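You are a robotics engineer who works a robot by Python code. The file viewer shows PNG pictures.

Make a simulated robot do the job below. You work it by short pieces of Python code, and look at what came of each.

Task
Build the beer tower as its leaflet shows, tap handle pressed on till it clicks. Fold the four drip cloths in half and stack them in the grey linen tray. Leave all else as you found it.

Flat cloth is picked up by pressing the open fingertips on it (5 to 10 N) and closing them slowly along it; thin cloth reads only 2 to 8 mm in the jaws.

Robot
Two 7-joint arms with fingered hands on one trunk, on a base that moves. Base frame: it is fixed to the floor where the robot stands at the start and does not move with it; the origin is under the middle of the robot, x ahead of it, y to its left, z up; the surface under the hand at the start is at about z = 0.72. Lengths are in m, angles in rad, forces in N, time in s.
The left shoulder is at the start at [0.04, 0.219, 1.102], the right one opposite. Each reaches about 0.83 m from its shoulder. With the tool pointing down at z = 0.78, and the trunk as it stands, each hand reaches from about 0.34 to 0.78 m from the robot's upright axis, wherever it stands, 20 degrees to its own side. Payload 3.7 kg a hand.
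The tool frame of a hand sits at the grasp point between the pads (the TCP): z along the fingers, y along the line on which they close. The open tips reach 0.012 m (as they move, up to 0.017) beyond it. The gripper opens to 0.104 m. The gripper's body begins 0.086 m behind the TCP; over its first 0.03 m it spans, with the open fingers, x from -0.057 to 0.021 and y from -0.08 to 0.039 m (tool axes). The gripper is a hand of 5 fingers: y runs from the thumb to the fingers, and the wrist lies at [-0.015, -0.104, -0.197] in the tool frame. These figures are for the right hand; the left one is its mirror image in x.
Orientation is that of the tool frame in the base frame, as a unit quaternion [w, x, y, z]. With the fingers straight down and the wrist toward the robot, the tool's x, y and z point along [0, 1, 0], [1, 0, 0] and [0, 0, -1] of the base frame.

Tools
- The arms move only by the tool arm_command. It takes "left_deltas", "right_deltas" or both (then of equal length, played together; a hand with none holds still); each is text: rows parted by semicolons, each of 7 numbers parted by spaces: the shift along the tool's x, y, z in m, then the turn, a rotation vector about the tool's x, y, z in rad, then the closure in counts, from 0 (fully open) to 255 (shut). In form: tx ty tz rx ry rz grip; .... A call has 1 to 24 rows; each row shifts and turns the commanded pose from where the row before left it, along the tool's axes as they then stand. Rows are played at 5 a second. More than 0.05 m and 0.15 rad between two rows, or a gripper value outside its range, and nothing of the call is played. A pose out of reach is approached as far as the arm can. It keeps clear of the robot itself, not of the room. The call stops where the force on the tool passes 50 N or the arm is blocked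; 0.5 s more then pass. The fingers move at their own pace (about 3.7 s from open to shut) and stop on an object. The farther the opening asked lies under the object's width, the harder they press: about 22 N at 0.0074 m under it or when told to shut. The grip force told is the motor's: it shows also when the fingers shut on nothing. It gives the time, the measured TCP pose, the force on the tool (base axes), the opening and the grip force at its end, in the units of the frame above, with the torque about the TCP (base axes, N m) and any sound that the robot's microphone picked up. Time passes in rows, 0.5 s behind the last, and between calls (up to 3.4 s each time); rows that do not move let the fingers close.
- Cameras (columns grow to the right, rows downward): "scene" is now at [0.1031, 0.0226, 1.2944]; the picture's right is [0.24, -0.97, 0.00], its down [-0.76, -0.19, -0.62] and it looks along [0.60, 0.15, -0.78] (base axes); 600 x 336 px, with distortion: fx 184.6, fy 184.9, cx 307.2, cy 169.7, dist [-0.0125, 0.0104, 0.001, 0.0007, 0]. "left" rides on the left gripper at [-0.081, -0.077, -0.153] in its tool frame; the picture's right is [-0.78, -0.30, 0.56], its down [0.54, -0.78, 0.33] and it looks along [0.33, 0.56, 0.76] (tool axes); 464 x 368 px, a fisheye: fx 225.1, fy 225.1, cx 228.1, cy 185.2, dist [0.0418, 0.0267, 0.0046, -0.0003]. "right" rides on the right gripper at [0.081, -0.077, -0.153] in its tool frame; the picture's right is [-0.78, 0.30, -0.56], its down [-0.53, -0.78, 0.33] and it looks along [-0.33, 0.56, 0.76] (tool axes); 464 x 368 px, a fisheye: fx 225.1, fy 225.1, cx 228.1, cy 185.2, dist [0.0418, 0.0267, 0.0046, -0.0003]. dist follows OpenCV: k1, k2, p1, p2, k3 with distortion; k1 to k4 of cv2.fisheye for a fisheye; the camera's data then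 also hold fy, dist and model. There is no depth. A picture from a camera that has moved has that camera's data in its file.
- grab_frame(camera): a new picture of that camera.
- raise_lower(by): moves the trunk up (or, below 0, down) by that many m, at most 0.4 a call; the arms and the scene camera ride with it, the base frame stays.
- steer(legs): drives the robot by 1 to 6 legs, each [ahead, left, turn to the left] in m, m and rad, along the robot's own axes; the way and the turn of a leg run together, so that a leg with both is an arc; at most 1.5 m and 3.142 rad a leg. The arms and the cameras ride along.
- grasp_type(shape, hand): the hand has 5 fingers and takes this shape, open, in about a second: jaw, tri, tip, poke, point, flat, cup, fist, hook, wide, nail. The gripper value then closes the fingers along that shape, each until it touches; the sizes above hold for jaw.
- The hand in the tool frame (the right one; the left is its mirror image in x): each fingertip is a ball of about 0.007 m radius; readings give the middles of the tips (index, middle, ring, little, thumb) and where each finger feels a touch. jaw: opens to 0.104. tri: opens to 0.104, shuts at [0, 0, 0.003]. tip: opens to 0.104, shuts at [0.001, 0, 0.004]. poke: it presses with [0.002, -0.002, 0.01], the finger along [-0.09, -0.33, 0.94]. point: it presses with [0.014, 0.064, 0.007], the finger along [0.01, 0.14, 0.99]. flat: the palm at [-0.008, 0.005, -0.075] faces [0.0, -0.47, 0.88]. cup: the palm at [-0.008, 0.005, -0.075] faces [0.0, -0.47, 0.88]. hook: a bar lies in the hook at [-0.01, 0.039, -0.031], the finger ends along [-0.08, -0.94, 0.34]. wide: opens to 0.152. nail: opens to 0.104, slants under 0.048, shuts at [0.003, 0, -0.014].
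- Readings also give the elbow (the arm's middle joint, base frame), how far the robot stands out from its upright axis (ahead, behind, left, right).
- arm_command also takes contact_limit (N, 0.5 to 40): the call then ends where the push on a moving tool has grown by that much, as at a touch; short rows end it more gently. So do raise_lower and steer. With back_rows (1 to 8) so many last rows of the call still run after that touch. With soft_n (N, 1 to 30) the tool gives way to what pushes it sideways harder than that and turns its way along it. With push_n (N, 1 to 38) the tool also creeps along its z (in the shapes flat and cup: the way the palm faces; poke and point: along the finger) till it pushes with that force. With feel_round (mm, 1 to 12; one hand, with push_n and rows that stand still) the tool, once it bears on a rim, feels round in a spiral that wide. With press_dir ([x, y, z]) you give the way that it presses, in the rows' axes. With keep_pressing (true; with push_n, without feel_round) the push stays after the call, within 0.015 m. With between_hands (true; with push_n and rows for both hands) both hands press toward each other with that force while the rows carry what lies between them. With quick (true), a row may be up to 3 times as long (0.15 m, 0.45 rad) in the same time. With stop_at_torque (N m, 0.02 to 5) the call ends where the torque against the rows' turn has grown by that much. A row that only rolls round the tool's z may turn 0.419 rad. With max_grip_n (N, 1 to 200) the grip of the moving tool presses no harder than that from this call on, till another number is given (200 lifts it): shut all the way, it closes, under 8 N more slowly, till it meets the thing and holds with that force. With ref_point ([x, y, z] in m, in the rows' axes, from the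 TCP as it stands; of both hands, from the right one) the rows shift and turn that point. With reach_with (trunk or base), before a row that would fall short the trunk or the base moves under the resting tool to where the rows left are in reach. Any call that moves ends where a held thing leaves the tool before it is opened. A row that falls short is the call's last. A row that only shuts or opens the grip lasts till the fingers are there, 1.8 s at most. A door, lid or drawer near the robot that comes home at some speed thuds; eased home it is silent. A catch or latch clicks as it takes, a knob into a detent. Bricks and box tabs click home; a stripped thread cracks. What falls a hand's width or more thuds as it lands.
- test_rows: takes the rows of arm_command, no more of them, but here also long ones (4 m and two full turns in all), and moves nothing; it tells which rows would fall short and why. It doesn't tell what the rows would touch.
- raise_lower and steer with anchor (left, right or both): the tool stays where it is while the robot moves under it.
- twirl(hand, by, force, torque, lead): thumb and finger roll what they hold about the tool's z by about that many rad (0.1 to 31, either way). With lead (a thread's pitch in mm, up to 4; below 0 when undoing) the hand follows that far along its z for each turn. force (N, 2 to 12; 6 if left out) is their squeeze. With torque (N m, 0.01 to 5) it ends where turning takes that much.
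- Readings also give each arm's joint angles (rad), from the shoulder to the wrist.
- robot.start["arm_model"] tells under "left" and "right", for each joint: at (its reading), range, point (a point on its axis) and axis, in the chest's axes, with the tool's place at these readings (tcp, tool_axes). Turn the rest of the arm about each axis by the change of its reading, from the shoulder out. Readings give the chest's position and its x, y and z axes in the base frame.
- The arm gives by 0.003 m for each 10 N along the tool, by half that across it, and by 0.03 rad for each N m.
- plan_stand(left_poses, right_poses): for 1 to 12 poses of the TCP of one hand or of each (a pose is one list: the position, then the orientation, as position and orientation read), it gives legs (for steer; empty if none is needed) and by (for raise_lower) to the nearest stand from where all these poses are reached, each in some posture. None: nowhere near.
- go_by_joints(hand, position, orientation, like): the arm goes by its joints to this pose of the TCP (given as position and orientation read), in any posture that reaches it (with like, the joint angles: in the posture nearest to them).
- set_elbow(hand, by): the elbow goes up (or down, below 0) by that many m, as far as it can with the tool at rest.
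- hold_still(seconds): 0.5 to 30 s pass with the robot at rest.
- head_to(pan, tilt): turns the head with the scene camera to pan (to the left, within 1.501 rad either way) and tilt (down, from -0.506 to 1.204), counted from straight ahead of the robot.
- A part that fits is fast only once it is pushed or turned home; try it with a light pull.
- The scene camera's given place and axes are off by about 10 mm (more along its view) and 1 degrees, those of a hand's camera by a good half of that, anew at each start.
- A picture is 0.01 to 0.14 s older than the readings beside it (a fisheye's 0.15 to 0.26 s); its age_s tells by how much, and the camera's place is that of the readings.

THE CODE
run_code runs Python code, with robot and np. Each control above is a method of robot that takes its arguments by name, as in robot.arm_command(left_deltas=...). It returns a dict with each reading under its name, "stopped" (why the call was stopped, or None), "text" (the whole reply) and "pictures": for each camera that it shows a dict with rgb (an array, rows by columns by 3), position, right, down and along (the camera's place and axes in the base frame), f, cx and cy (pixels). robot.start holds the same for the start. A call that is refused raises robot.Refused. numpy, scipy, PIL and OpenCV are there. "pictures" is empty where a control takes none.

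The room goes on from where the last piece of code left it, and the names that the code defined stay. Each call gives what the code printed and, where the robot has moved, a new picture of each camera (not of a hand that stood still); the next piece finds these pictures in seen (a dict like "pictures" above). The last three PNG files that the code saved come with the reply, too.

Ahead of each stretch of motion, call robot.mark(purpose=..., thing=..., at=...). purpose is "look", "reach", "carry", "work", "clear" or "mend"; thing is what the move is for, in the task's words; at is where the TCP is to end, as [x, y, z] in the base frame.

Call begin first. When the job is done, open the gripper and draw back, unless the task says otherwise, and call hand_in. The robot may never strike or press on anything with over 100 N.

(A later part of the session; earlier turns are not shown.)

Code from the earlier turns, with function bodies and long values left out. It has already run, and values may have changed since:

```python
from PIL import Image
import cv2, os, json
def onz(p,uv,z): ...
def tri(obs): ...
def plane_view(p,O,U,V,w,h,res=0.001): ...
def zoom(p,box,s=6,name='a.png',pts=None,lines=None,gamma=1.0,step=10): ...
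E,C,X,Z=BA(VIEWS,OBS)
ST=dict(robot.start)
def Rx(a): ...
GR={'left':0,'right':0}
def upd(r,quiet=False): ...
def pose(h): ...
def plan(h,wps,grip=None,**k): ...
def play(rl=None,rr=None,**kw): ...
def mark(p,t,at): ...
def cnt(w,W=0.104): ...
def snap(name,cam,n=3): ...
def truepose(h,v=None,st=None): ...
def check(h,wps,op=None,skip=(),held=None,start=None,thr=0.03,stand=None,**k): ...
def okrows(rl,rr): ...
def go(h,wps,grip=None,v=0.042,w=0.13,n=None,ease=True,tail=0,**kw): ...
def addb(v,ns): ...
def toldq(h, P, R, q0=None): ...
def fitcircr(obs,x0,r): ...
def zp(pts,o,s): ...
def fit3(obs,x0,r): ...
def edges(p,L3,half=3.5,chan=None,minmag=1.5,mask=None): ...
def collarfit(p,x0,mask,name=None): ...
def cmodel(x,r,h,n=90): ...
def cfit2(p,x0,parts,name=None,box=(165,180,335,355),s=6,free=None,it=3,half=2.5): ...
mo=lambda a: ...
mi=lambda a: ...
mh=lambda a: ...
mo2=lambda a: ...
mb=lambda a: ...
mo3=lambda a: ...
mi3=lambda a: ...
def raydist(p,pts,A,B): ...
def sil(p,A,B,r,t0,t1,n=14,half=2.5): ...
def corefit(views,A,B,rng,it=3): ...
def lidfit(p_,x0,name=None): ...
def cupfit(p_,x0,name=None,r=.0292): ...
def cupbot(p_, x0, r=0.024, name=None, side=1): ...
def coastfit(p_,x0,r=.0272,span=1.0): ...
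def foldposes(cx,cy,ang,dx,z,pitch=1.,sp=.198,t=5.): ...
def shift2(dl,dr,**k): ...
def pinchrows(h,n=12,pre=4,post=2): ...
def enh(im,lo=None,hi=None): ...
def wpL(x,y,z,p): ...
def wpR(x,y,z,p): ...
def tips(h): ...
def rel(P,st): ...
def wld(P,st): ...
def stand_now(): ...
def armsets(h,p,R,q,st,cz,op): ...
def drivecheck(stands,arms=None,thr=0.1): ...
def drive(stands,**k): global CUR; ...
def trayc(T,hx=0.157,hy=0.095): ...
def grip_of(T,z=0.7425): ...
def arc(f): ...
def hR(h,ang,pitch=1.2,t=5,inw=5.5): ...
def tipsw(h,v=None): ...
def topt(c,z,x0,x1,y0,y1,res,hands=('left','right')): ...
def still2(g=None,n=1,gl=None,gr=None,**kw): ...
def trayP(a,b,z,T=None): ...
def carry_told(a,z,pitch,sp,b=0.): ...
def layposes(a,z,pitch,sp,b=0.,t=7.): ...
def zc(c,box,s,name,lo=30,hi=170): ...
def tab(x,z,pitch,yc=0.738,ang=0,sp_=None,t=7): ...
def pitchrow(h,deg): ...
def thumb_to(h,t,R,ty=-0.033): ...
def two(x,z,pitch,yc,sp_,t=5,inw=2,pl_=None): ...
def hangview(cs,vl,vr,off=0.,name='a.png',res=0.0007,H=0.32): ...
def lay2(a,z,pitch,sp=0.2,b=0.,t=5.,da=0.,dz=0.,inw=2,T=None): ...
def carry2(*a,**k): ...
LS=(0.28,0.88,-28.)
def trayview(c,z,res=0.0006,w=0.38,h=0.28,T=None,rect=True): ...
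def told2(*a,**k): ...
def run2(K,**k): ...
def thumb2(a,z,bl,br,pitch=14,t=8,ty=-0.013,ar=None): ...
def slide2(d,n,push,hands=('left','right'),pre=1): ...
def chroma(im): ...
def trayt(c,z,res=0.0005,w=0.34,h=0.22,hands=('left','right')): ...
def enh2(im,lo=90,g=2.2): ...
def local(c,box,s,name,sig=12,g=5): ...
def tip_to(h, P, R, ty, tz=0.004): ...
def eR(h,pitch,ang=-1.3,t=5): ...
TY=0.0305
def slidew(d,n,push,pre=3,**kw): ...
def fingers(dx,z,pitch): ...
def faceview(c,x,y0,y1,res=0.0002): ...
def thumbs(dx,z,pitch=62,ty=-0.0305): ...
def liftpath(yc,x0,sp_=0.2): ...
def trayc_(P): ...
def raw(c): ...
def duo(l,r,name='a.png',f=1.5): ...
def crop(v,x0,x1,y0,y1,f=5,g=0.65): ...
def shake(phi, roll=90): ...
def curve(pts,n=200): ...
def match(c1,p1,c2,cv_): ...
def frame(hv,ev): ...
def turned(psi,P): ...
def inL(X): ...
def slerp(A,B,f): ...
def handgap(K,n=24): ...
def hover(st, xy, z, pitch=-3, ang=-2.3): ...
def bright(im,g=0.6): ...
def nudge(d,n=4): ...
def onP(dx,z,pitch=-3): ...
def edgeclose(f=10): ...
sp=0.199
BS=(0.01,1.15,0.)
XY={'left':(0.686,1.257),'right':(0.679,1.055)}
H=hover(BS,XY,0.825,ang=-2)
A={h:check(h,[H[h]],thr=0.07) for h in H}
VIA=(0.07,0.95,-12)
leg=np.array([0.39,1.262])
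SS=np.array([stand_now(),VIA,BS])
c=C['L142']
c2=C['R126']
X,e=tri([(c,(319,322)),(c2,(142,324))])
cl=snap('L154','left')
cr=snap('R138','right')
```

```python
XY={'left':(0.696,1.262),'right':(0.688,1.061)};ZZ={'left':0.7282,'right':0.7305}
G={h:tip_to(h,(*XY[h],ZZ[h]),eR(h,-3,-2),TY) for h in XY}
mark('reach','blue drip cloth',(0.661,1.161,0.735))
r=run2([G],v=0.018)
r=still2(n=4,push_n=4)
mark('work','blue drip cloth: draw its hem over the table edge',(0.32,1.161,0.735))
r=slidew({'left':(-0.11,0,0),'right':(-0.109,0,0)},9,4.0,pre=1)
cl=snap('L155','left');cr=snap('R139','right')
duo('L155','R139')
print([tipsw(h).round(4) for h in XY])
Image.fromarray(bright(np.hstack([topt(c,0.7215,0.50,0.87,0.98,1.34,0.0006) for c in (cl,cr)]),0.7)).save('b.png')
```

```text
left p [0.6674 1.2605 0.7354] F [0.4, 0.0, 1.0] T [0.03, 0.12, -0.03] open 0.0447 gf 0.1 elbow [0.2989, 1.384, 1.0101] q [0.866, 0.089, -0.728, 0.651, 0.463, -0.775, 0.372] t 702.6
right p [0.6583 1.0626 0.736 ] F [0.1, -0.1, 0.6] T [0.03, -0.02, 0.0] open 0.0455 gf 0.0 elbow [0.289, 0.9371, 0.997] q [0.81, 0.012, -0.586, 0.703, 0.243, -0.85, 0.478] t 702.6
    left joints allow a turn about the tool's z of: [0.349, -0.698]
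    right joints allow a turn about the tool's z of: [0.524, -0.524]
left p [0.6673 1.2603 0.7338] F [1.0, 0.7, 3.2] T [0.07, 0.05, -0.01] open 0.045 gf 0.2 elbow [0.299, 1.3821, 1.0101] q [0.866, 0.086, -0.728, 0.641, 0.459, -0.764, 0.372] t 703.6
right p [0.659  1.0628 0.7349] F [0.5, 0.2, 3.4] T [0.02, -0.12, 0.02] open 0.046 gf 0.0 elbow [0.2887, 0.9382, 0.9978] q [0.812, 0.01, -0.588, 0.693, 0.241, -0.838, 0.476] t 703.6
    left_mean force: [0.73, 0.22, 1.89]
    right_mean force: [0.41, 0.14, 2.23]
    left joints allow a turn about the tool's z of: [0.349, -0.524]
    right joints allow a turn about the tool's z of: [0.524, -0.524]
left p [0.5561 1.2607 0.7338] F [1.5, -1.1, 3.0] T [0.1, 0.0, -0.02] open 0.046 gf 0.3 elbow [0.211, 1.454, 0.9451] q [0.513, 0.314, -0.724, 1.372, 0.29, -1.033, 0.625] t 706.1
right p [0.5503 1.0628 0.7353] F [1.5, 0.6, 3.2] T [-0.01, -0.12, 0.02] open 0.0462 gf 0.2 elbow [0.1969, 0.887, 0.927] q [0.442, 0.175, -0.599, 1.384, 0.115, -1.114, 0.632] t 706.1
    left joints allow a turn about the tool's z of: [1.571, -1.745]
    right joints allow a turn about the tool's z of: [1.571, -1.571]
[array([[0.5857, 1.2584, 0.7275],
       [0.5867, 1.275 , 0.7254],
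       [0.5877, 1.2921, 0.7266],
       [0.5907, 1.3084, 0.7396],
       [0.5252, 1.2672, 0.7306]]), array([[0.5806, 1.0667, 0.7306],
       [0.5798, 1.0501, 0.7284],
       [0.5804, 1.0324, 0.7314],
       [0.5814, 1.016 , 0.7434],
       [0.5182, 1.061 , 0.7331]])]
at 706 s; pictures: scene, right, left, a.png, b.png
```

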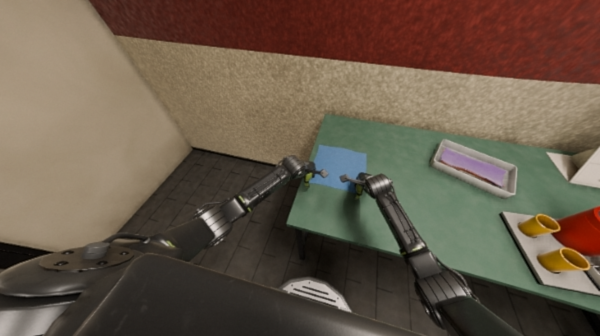

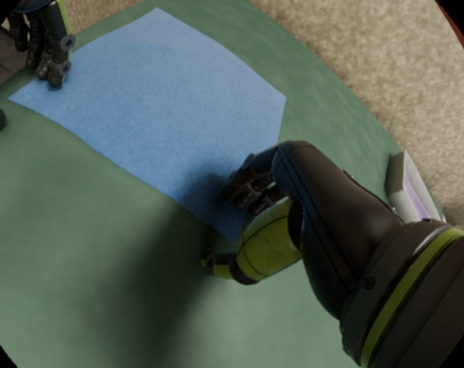

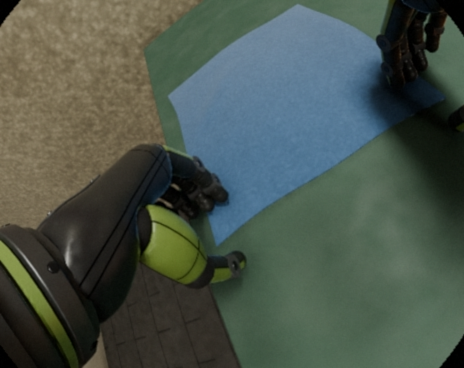

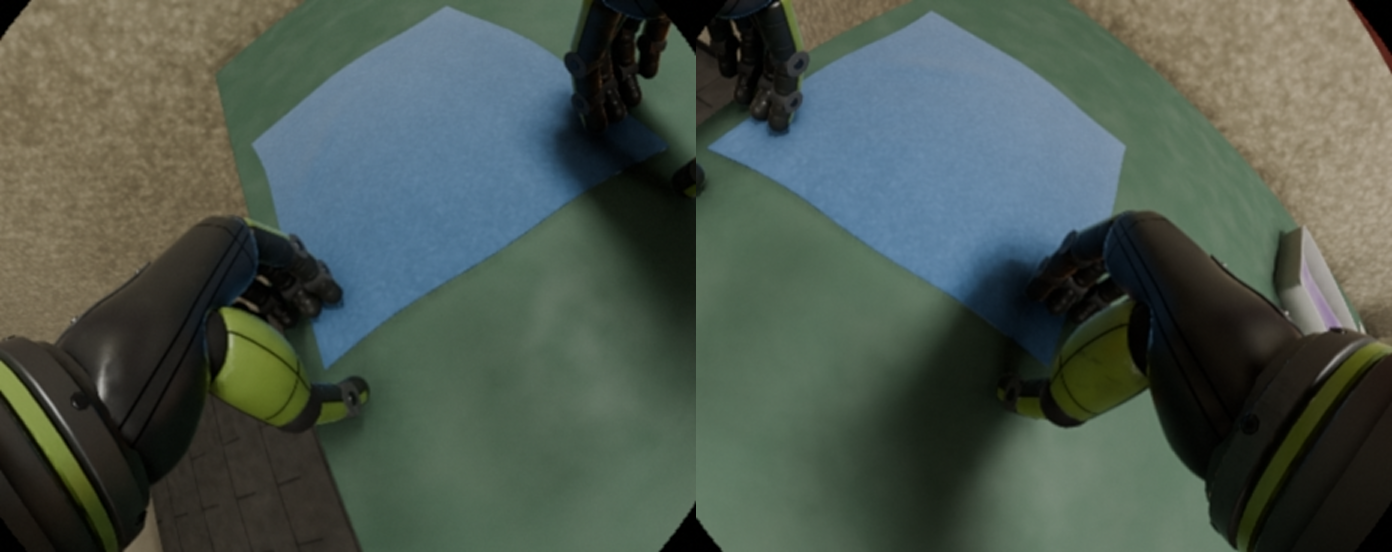

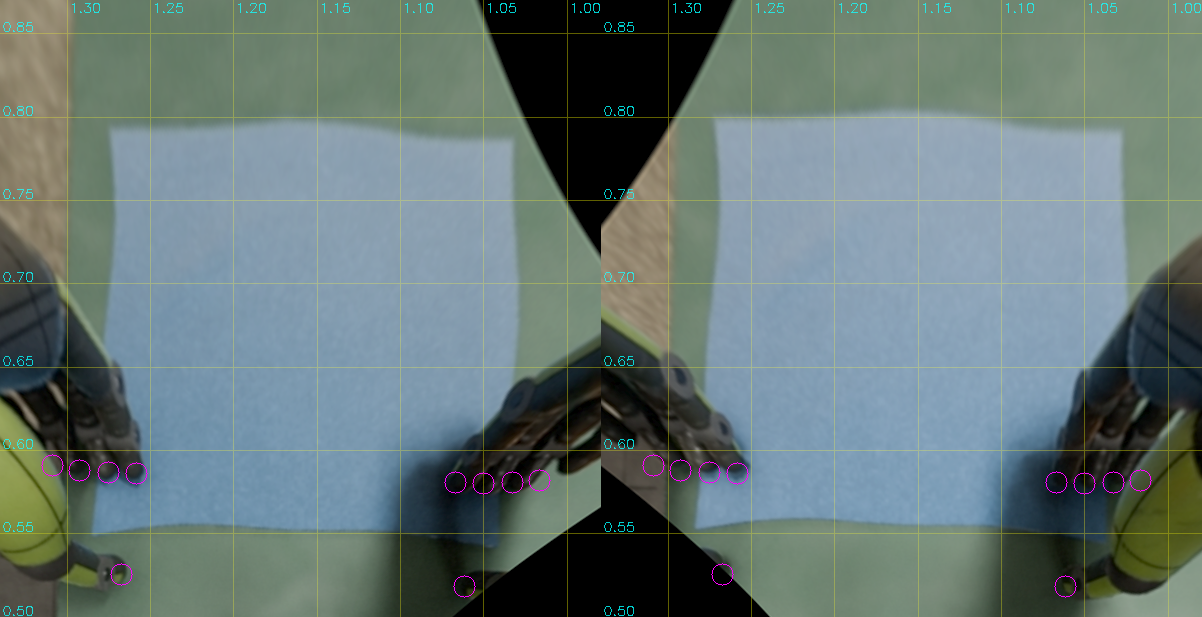

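```python
cs=snap('S81','scene',5)
def edgex(c,ys,z=0.7203):
    out=[]
    for y in ys:
        xs=np.arange(0.28,0.40,0.001);im=plane_view(c,[0.28,y+0.015,z],[1,0,0],[0,-1,0],0.12,0.03,0.001).astype(float)
        g=(im[...,1]).mean(0);d=np.gradient(cv2.GaussianBlur(g[None],(0,0),1.5)[0]);i=np.argmax(d);w=np.clip(d[i-4:i+5],0,None);out.append(round(float((xs[i-4:i+5]*w).sum()/w.sum()),4))
    return out
print(edgex(C['S75'],[0.787,0.988,1.06,1.26]),edgex(C['S80'],[0.787,0.988,1.06,1.26]),edgex(cs,[0.787,0.988,1.06,1.26]))
```

```text
[0.335, 0.3406, 0.3419, 0.3449] [0.3709, 0.3322, 0.3411, 0.3461] [0.3783, 0.3399, 0.3411, 0.3468]
at 706 s; pictures: none, as the robot has not moved
```

```python
d={'left':(-0.225,0,0),'right':(-0.2265,0,0)}
rows={h:plan(h,[(pose(h)[0]+d[h],pose(h)[1])],n=18,ease=False) for h in d};okrows(rows['left'],rows['right'])
r=slidew(d,18,4.5,pre=1)
cl=snap('L156','left');cr=snap('R140','right')
duo('L156','R140')
print([tipsw(h).round(4) for h in XY])
Image.fromarray(bright(np.vstack([np.hstack([topt(c,0.7215,0.30,0.37,1.20,1.32,0.0002) for c in (cl,cr)]),np.hstack([topt(c,0.7215,0.30,0.37,1.00,1.12,0.0002) for c in (cl,cr)])]))).save('c.png')
```

```text
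left p [0.3304 1.2609 0.7356] F [2.2, 0.2, 4.7] T [0.07, -0.02, -0.03] open 0.046 gf 0.1 elbow [0.0419, 1.5179, 0.9239] q [-0.075, 0.532, -0.74, 2.114, -0.072, -1.206, 0.887] t 710.4
right p [0.3218 1.0625 0.7365] F [1.9, 0.3, 3.4] T [-0.06, -0.16, 0.0] open 0.0465 gf 0.0 elbow [0.0111, 0.8341, 0.9038] q [-0.175, 0.347, -0.665, 2.107, -0.208, -1.264, 0.824] t 710.4
    left joints allow a turn about the tool's z of: [4.887, -1.396]
    right joints allow a turn about the tool's z of: [0.873, -5.061]
[array([[0.3609, 1.2588, 0.7286],
       [0.362 , 1.2754, 0.7267],
       [0.363 , 1.2926, 0.7282],
       [0.3659, 1.3086, 0.7415],
       [0.3004, 1.2676, 0.7314]]), array([[0.3523, 1.0664, 0.7322],
       [0.3513, 1.0498, 0.7299],
       [0.3519, 1.0321, 0.7329],
       [0.3528, 1.0157, 0.7449],
       [0.2898, 1.061 , 0.7346]])]
at 710 s; pictures: scene, right, left, a.png, c.png
```

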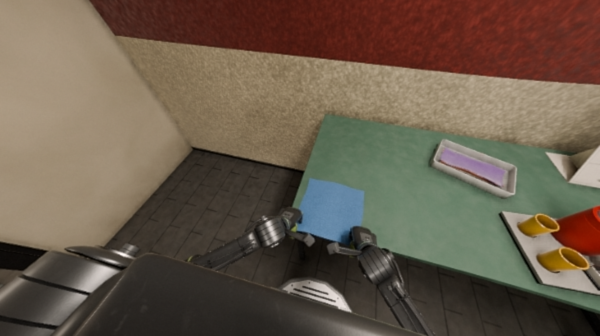

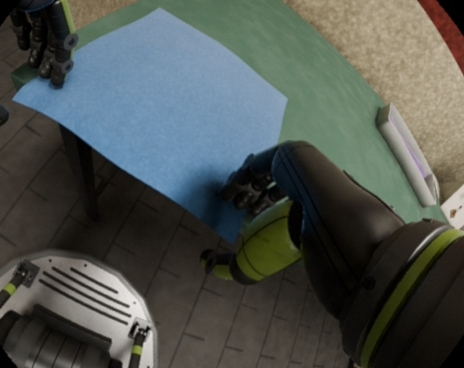

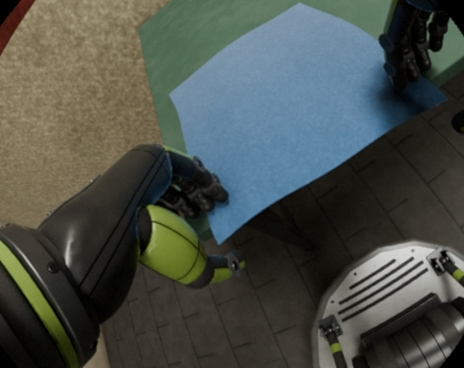

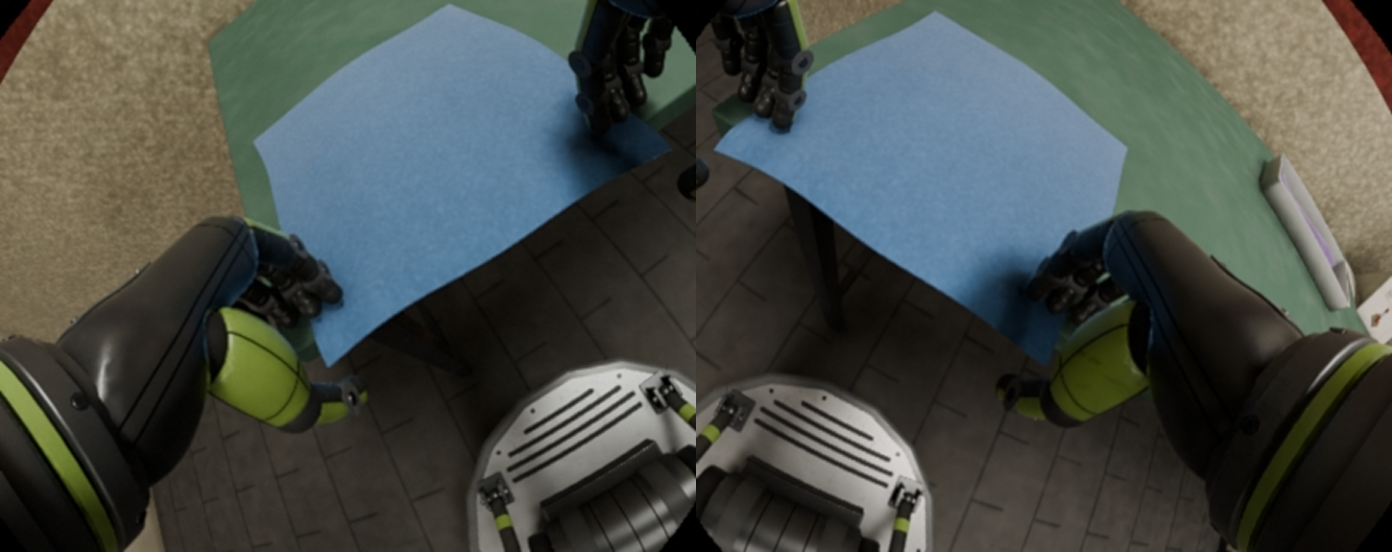

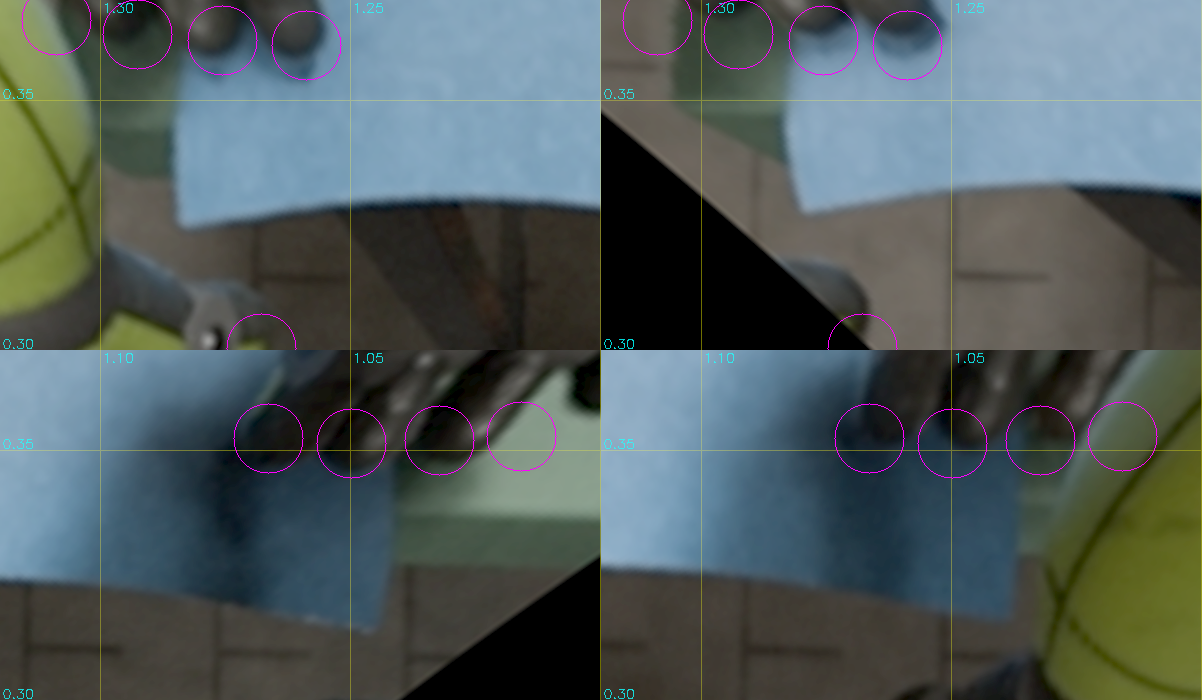

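```python
XE={'left':0.3437,'right':0.338};YG={'left':1.2625,'right':1.0615}
mark('reach','blue drip cloth: corners, thumbs under the hem',(0.335,1.162,0.72))
K=[fingers(0.009,0.741,6),fingers(0.003,0.742,35),thumbs(-0.02,0.687),thumbs(-0.009,0.691)]
print(handgap(K)[:,1].min())
r=run2(K,v=0.015,w=0.11)
print([tipsw(h)[4].round(4) for h in XY])
r=run2([thumbs(-0.0095,0.696),thumbs(-0.0095,0.713)],v=0.008)
cl=snap('L157','left');cr=snap('R141','right')
print([tipsw(h)[4].round(4) for h in XY])
Image.fromarray(np.hstack([crop('L157',180,300,170,290,5),crop('R141',164,284,170,290,5)])).save('b.png')
Image.fromarray(np.vstack([np.hstack([faceview(c,0.327,1.19,1.31) for c in (cl,cr)]),np.hstack([faceview(c,0.32,1.005,1.125) for c in (cl,cr)])])).save('c.png')
```

```text
0.064
left p [0.3452 1.2544 0.72  ] F [0.1, 2.0, 1.4] T [0.05, 0.22, -0.29] open 0.046 gf 0.1 elbow [-0.0151, 1.4731, 0.9111] q [-0.253, 0.382, -0.869, 1.391, -2.182, -1.068, 2.473] t 714.3
right p [0.3403 1.0636 0.7218] F [-0.9, 0.5, -0.2] T [-0.06, -0.04, -0.18] open 0.0465 gf 0.1 elbow [-0.022, 0.8491, 0.9051] q [-0.269, 0.309, -0.869, 1.384, -2.168, -1.091, 2.389] t 714.3
    left joints allow a turn about the tool's z of: [2.443, -1.571]
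    right joints allow a turn about the tool's z of: [1.396, -2.443]
[array([0.335 , 1.2616, 0.6896]), array([0.3284, 1.0615, 0.6937])]
left p [0.343  1.2554 0.7423] F [0.0, 2.0, 1.4] T [0.05, 0.22, -0.3] open 0.046 gf 0.1 elbow [-0.0241, 1.484, 0.9171] q [-0.291, 0.417, -0.852, 1.511, -2.152, -1.026, 2.409] t 715.7
right p [0.3402 1.0644 0.7465] F [-0.7, 0.1, -0.4] T [-0.05, -0.07, -0.14] open 0.0465 gf 0.1 elbow [-0.033, 0.8422, 0.91] q [-0.311, 0.328, -0.838, 1.499, -2.164, -1.044, 2.335] t 715.7
    left joints allow a turn about the tool's z of: [2.443, -1.571]
    right joints allow a turn about the tool's z of: [1.222, -2.269]
[array([0.3328, 1.2625, 0.7118]), array([0.3286, 1.0622, 0.7183])]
at 716 s; pictures: scene, right, left, b.png, c.png
```

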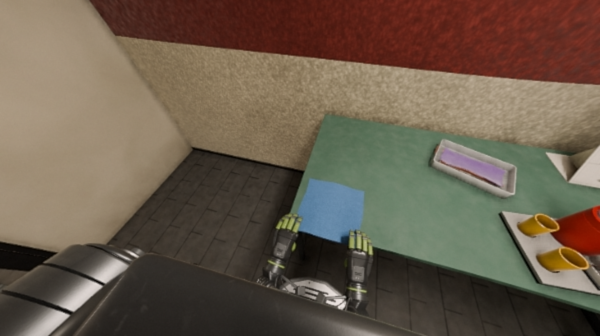

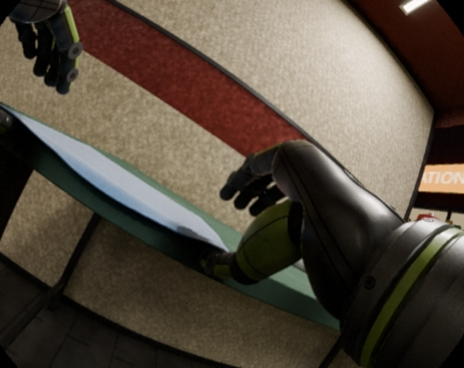

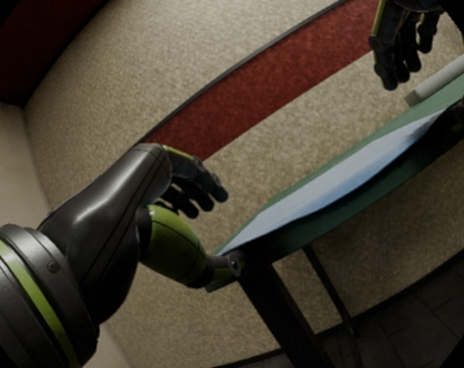

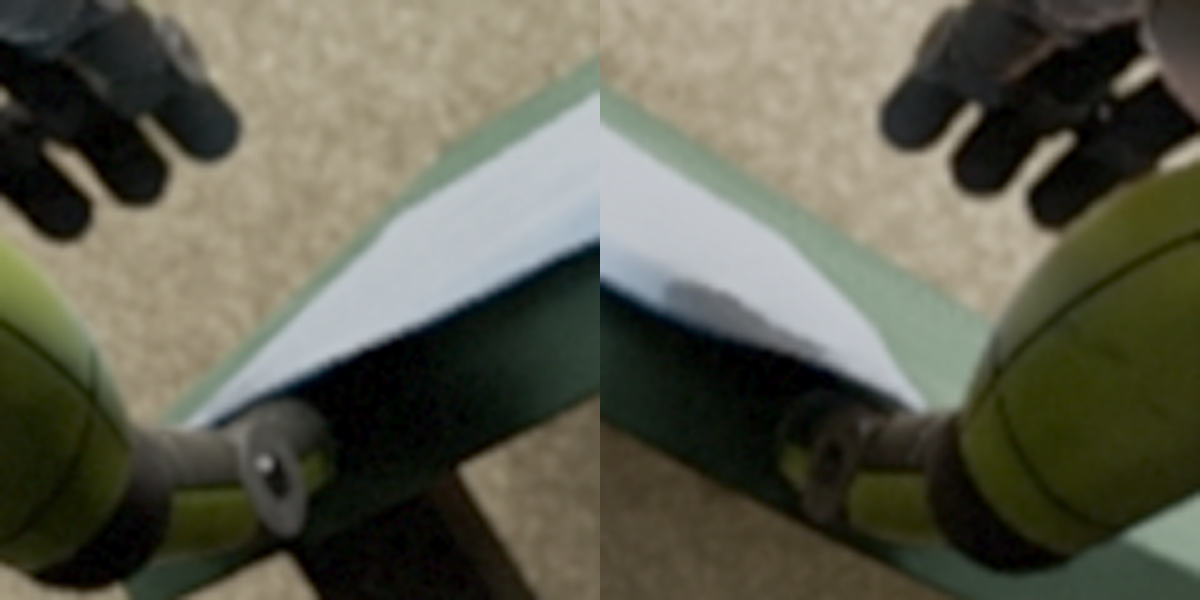

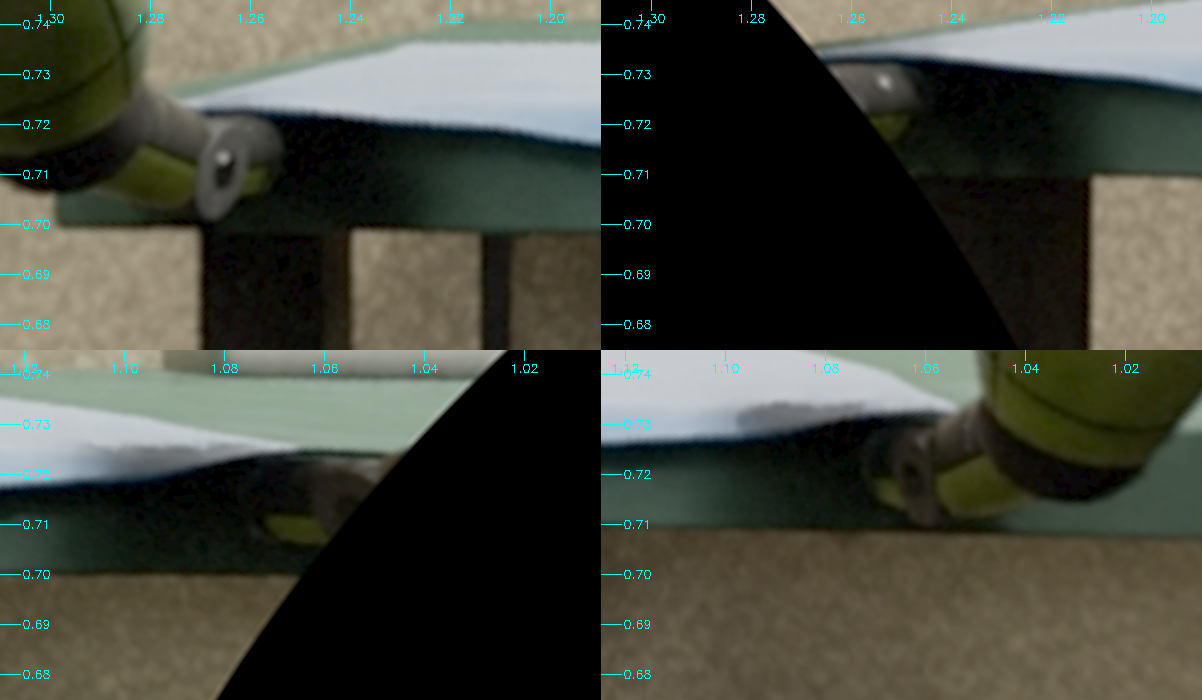

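```python
XE['left']+=0.002
mark('reach','blue drip cloth: pinch both near corners',(0.337,1.162,0.725))
r=edgeclose(10)
cl=snap('L158','left');cr=snap('R142','right')
duo('L158','R142')
Image.fromarray(np.hstack([crop('L158',180,300,170,290,5,0.5),crop('R142',164,284,170,290,5,0.5)])).save('b.png')
```

```text
left p [0.3351 1.2554 0.7284] F [-0.3, 1.0, 3.5] T [0.01, 0.15, -0.36] open 0.0 gf 9.8 elbow [-0.0219, 1.478, 0.914] q [-0.278, 0.4, -0.876, 1.431, -2.182, -1.084, 2.452] t 718.3
right p [0.3293 1.0622 0.7318] F [-0.5, -0.1, 1.0] T [-0.06, -0.03, -0.14] open 0.0 gf 9.3 elbow [-0.0329, 0.844, 0.9089] q [-0.309, 0.323, -0.857, 1.435, -2.185, -1.091, 2.368] t 718.3
    left_mean force: [0.38, 2.05, 3.24]
    right_mean force: [-0.8, 0.16, 0.03]
    left joints allow a turn about the tool's z of: [2.443, -1.571]
    right joints allow a turn about the tool's z of: [1.222, -2.269]
at 718 s; pictures: scene, right, left, a.png, b.png
```

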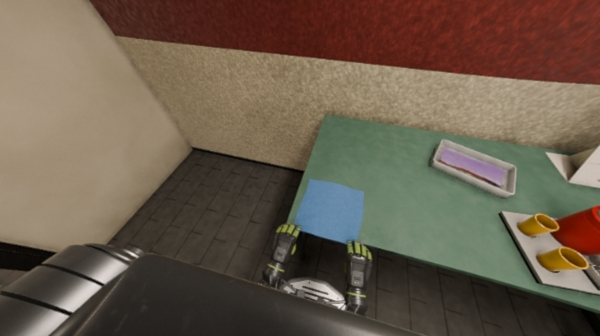

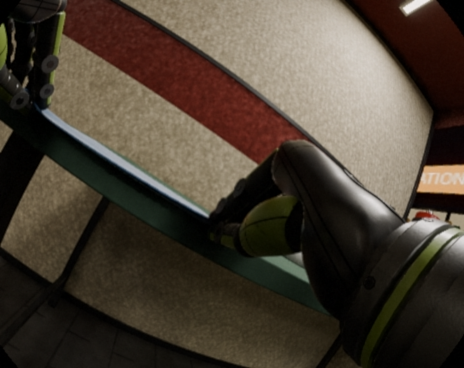

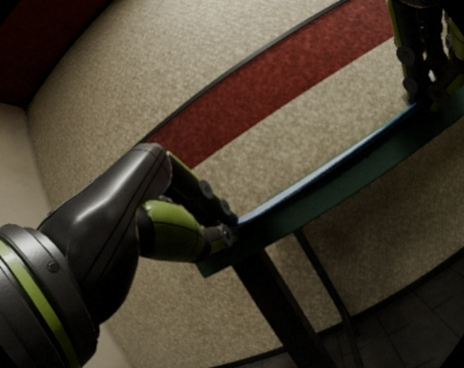

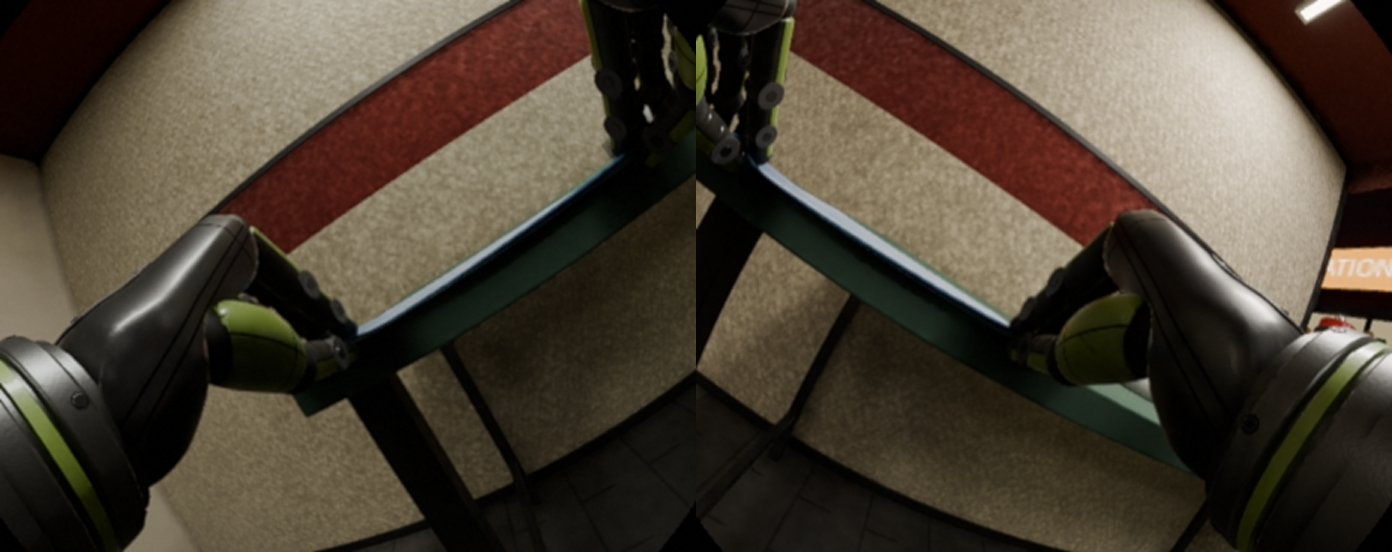

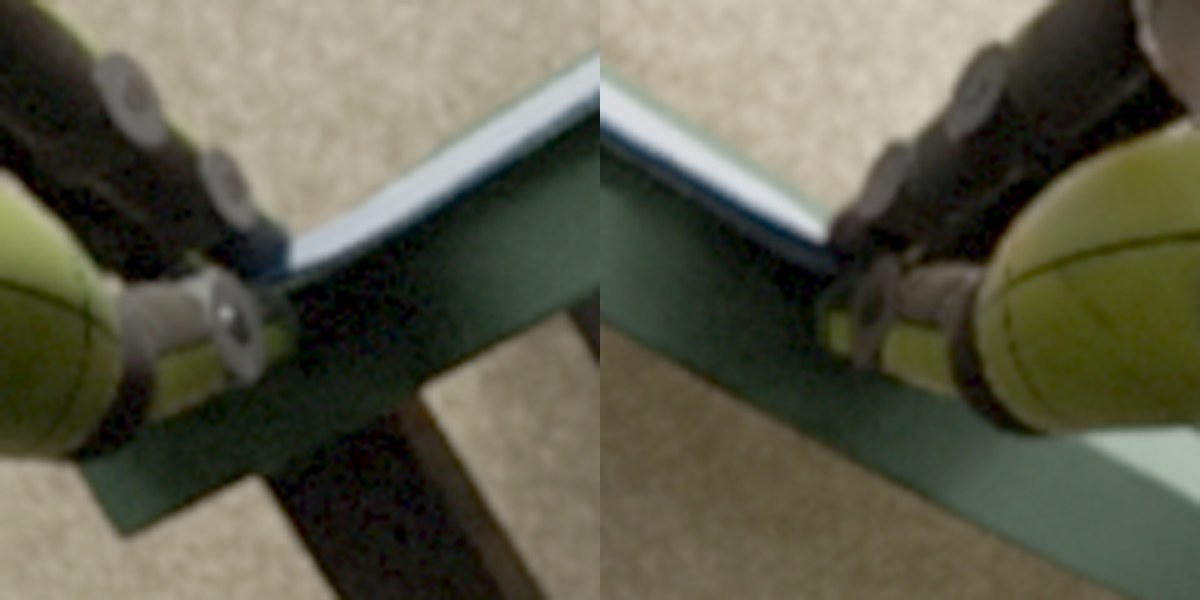

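```python
K=liftpath(1.162,0.334);K[-1]=carry2(0.0,1.045,32,sp=0.199)
print(handgap(K)[:,1:3].T)
mark('carry','blue drip cloth: lift it toward the linen tray',(K[-1]['left'][0]+K[-1]['right'][0])/2)
r=run2(K,v=0.026,w=0.09)
cl=snap('L159','left');cr=snap('R143','right');cs=snap('S82','scene')
duo('L159','R143')
drivecheck([(0.09,0.97,-13),LS])
```

```text
[[0.067 0.066 0.066 0.066 0.066 0.067 0.067 0.067 0.067 0.068 0.068 0.068 0.068 0.068 0.068 0.068 0.068 0.069 0.071 0.071 0.07  0.069 0.068 0.067 0.066]
 [0.193 0.192 0.192 0.192 0.192 0.192 0.192 0.192 0.192 0.192 0.193 0.193 0.193 0.193 0.193 0.193 0.193 0.193 0.195 0.195 0.195 0.195 0.194 0.193 0.193]]
left p [0.6156 1.2063 1.0459] F [0.0, 1.0, 1.2] T [-0.05, 0.17, -0.15] open 0.0 gf 9.7 elbow [0.2759, 1.4189, 0.9889] q [0.764, 0.201, -0.703, 1.847, -0.147, -1.375, 0.796] t 723.9
right p [0.6372 1.0155 1.043 ] F [-0.3, -0.1, 0.0] T [-0.02, -0.03, -0.05] open 0.0 gf 9.4 elbow [0.249, 0.8451, 0.9739] q [0.656, 0.297, -0.37, 1.827, 0.234, -1.143, 0.379] t 723.9
    left joints allow a turn about the tool's z of: [4.014, -1.222]
    right joints allow a turn about the tool's z of: [1.571, -3.491]
{'right-arm-tube': (0.098, np.float64(2.0)), 'right-arm-collar': (0.087, np.float64(2.0)), 'right-arm-lid': (0.092, np.float64(2.0))}
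at 725 s; pictures: scene, right, left, a.png
```

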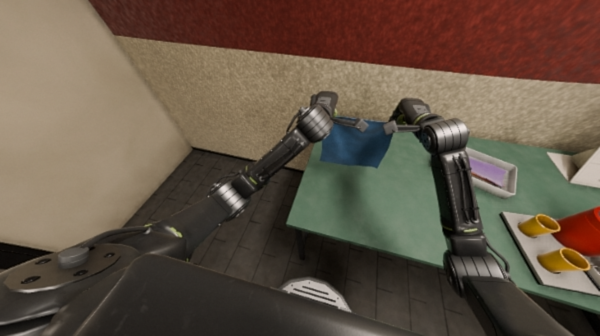

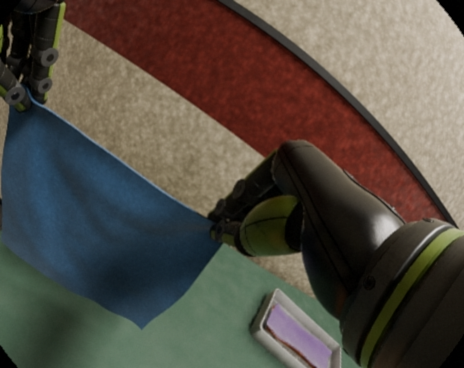

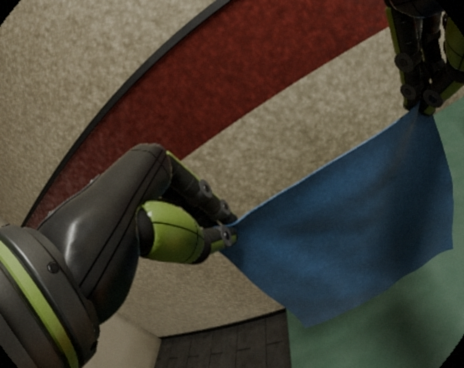

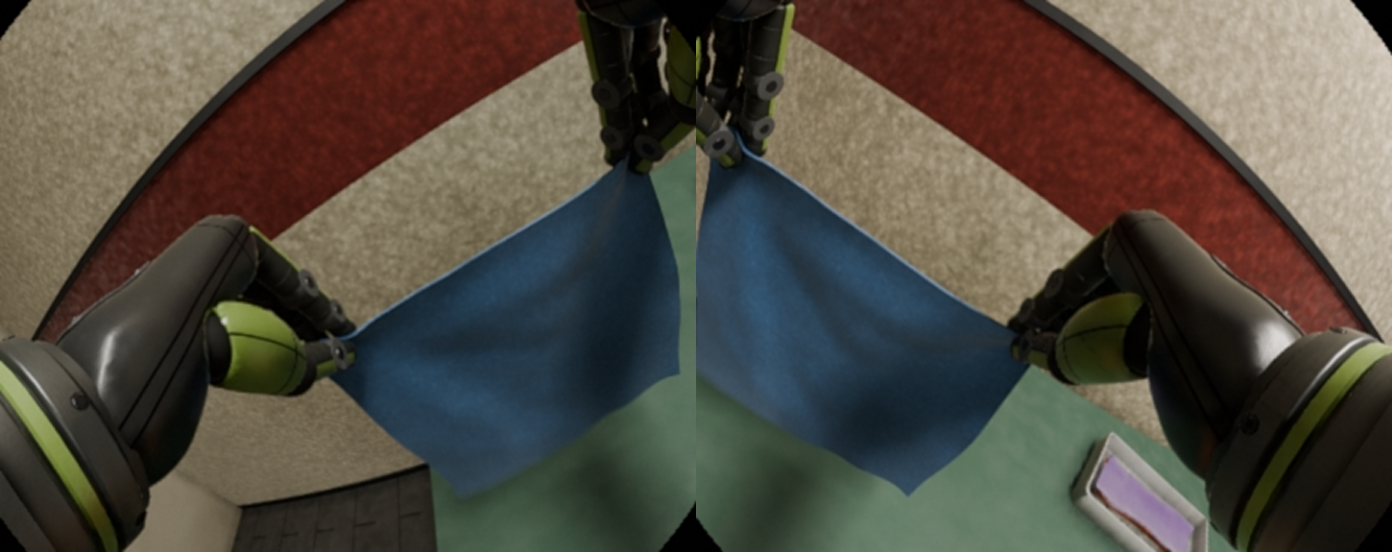

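```python
mark('carry','blue drip cloth to the linen tray',trayP(0.0,0,1.045))
drive([(0.09,0.97,-13),LS]);upd(robot.hold_still(seconds=1.5))
cl=snap('L160','left',5);cr=snap('R144','right',5);cs=snap('S83','scene',5)
print(trayc_(truepose('left')[0]),trayc_(truepose('right')[0]),GR)
zoom(cl,(280,190,464,350),5,'a.png',gamma=0.7)
zoom(cr,(0,210,190,360),5,'b.png',gamma=0.7)
zoom(cs,(305,115,400,205),9,'c.png',gamma=0.7)
```

```text
[[ 0.103 -0.172 -0.229]
 [ 0.21  -0.018 -0.262]]
robot [  0.2818   0.8771 -27.9603] t 728.5 []
[0.0041 0.0949 1.0435] [ 0.0032 -0.1033  1.0424] {'left': 255, 'right': 255}
at 731 s; pictures: scene, right, left, a.png, b.png, c.png
```

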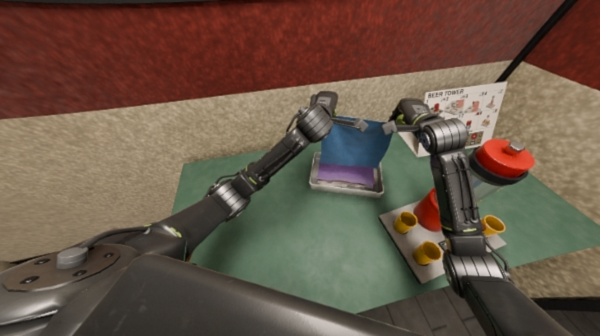

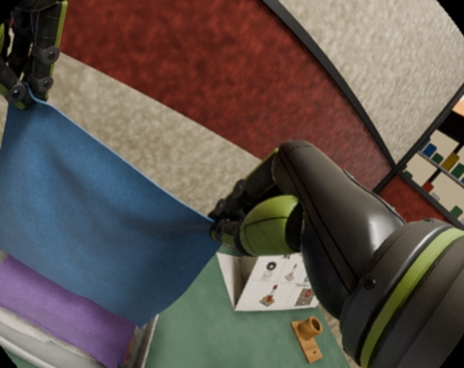

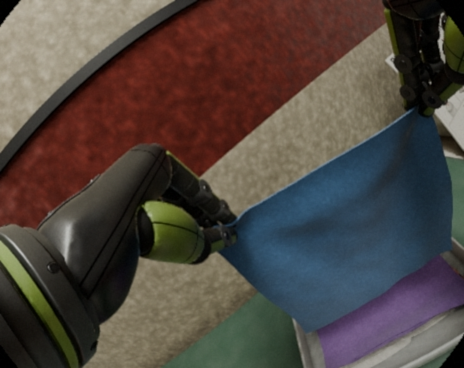

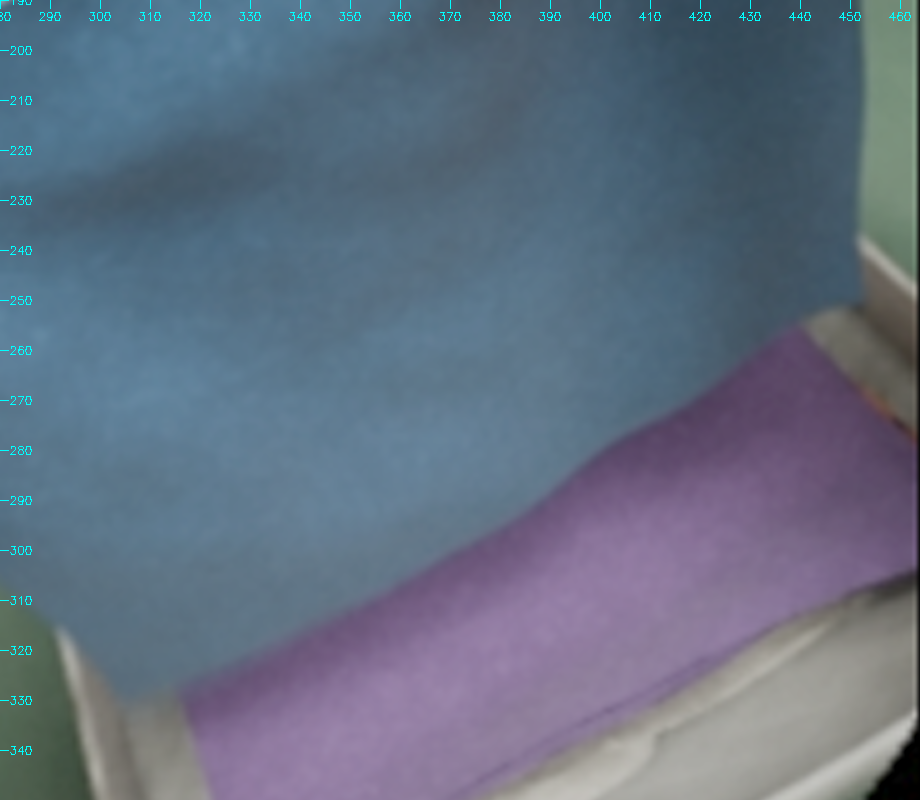

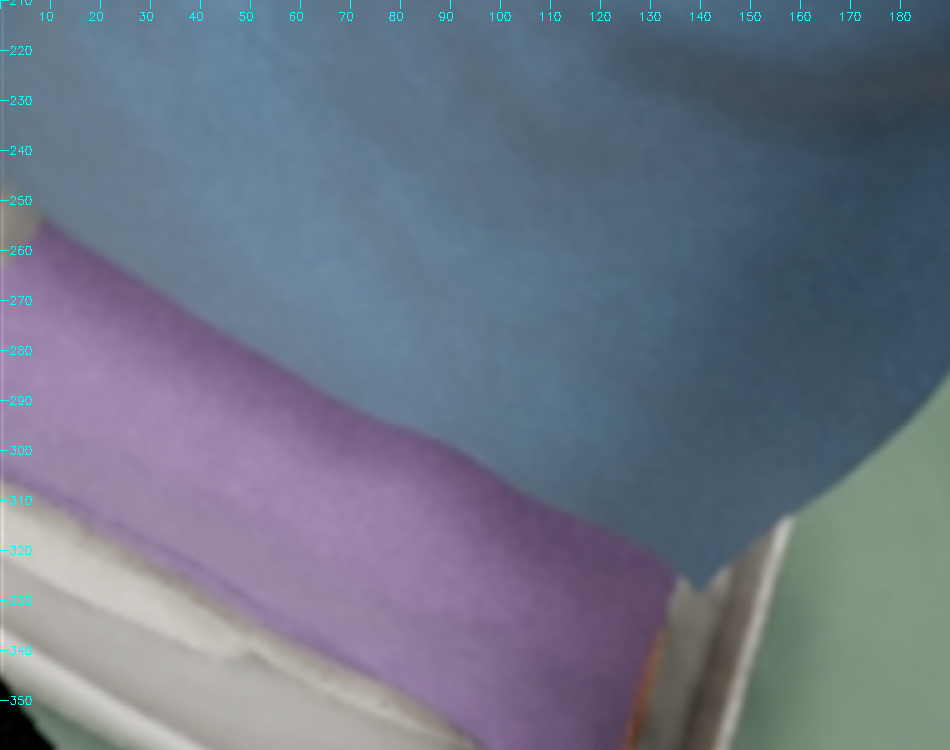

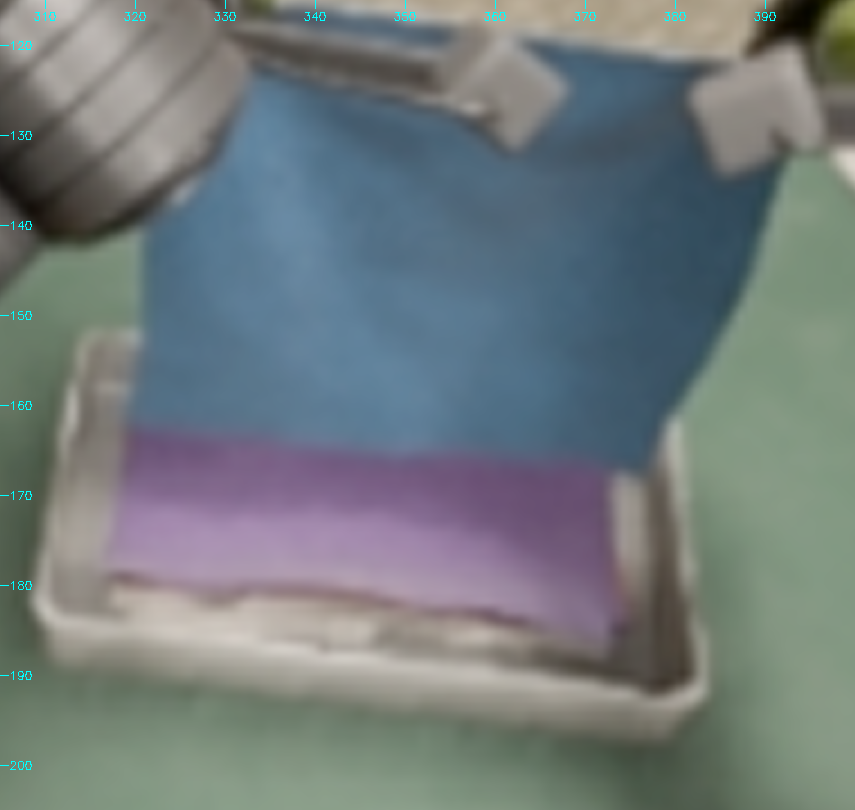

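```python
X,e=tri([(cl,(304,331)),(cs,(317.5,162.5)),(cr,(-4,245))]);print('LB',trayc_(X),e)
X,e=tri([(cr,(139.5,329)),(cs,(377,167.5)),(cl,(452.5,251))]);print('RB',trayc_(X),e)
Image.fromarray(np.vstack([np.hstack([trayview(cl,0.748),trayview(cr,0.748)]),np.hstack([trayview(cs,0.748),trayview(C['S77'],0.748)])])).save('c.png')
```

```text
LB [0.0127 0.1289 0.7895] [0.0028, 0.0017, 0.0014]
RB [ 0.0007 -0.1198  0.8073] [0.0012, 0.0027, 0.0036]
at 731 s; pictures: c.png
```

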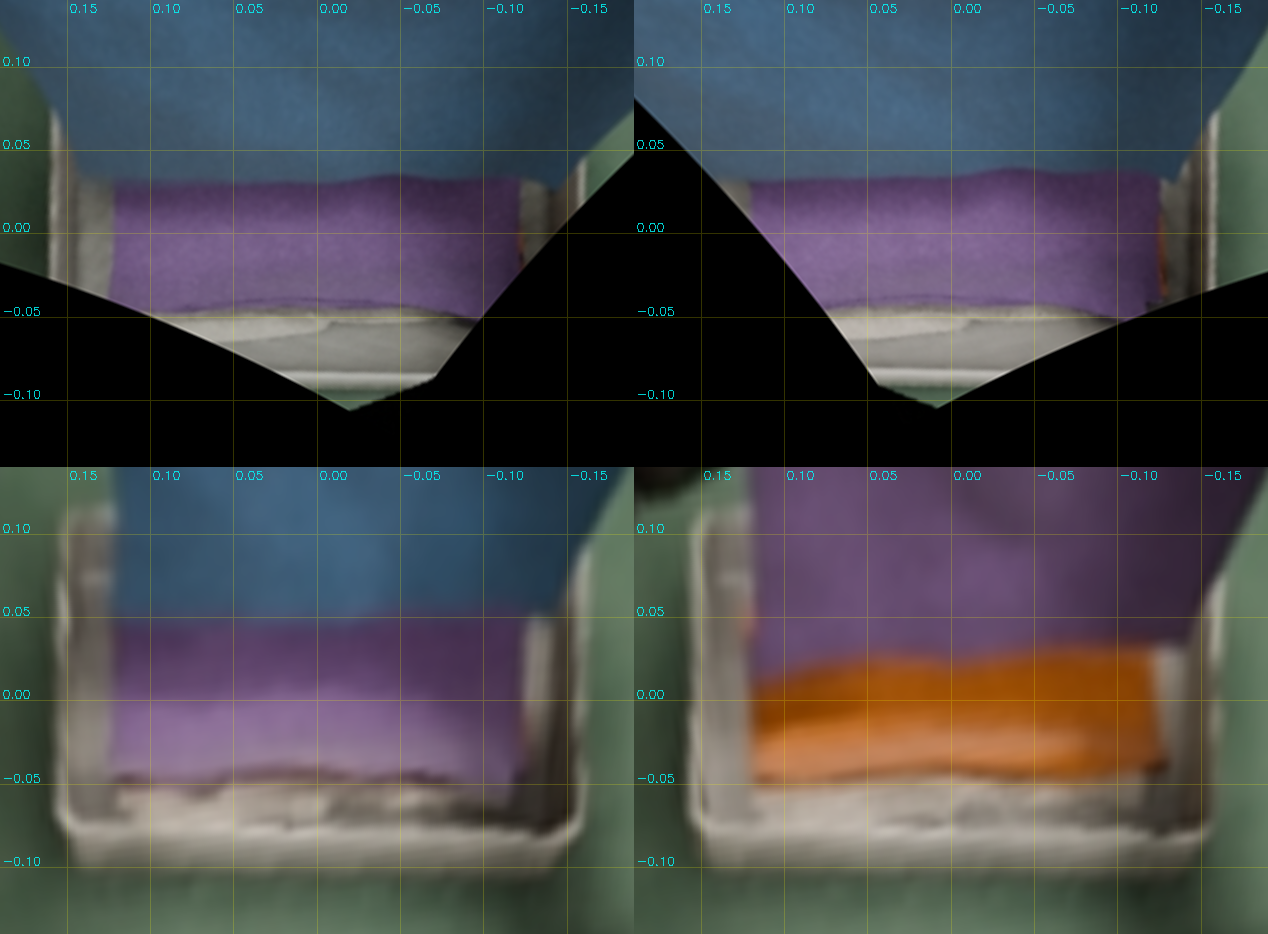

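```python
sp=0.199;bb=-0.006
K=[told2(0.048,1.024,30,sp=sp,b=bb,dz=0.001,da=0.005),told2(0.054,0.997,28,sp=sp,b=bb,dz=0.001,da=0.005),told2(0.034,0.971,26,sp=sp,b=bb,dz=0.001,da=0.004),told2(-0.003,0.932,22,sp=sp,b=bb+0.001,dz=0.001,da=0.002),told2(-0.053,0.881,18,sp=sp,b=bb+0.002,dz=0.002)]
for h in YG: check(h,[k[h] for k in K],thr=0.06)
mark('work','blue drip cloth: lay lower half on the stack',trayP(-0.053,0,0.881))
r=run2(K,v=0.014,w=0.08)
cl=snap('L161','left');cr=snap('R145','right');cs=snap('S84','scene')
print(trayc_(truepose('left')[0]),trayc_(truepose('right')[0]),GR)
duo('L161','R145')
Image.fromarray(np.hstack([trayview(cl,0.752),trayview(cr,0.752)])).save('c.png')
```

```text
left n 12 ik err 0.0 q [ 0.56  0.29 -0.85  1.8  -0.12 -1.3   1.  ] elbow [0.612 1.033 0.951] {}
right n 13 ik err 0.0 q [ 0.45  0.43 -0.52  1.79  0.24 -1.04  0.52] elbow [0.281 0.487 0.947] {'arm-collar': (0.055, 4)}
left p [0.791  0.6596 0.8842] F [0.4, 0.2, 1.3] T [0.05, 0.16, -0.08] open 0.0 gf 10.1 elbow [0.5959, 1.027, 0.94] q [0.511, 0.246, -0.78, 1.799, -0.154, -1.293, 0.922] t 735.5
right p [0.7206 0.4806 0.8835] F [-0.3, 0.3, -0.3] T [-0.02, -0.06, -0.02] open 0.0 gf 9.8 elbow [0.2849, 0.5169, 0.9321] q [0.393, 0.33, -0.403, 1.789, 0.227, -1.07, 0.384] t 735.5
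    left joints allow a turn about the tool's z of: [4.014, -1.047]
    right joints allow a turn about the tool's z of: [1.222, -3.491]
[-0.0531  0.0959  0.8816] [-0.053  -0.1038  0.8834] {'left': 255, 'right': 255}
at 736 s; pictures: scene, right, left, a.png, c.png
```

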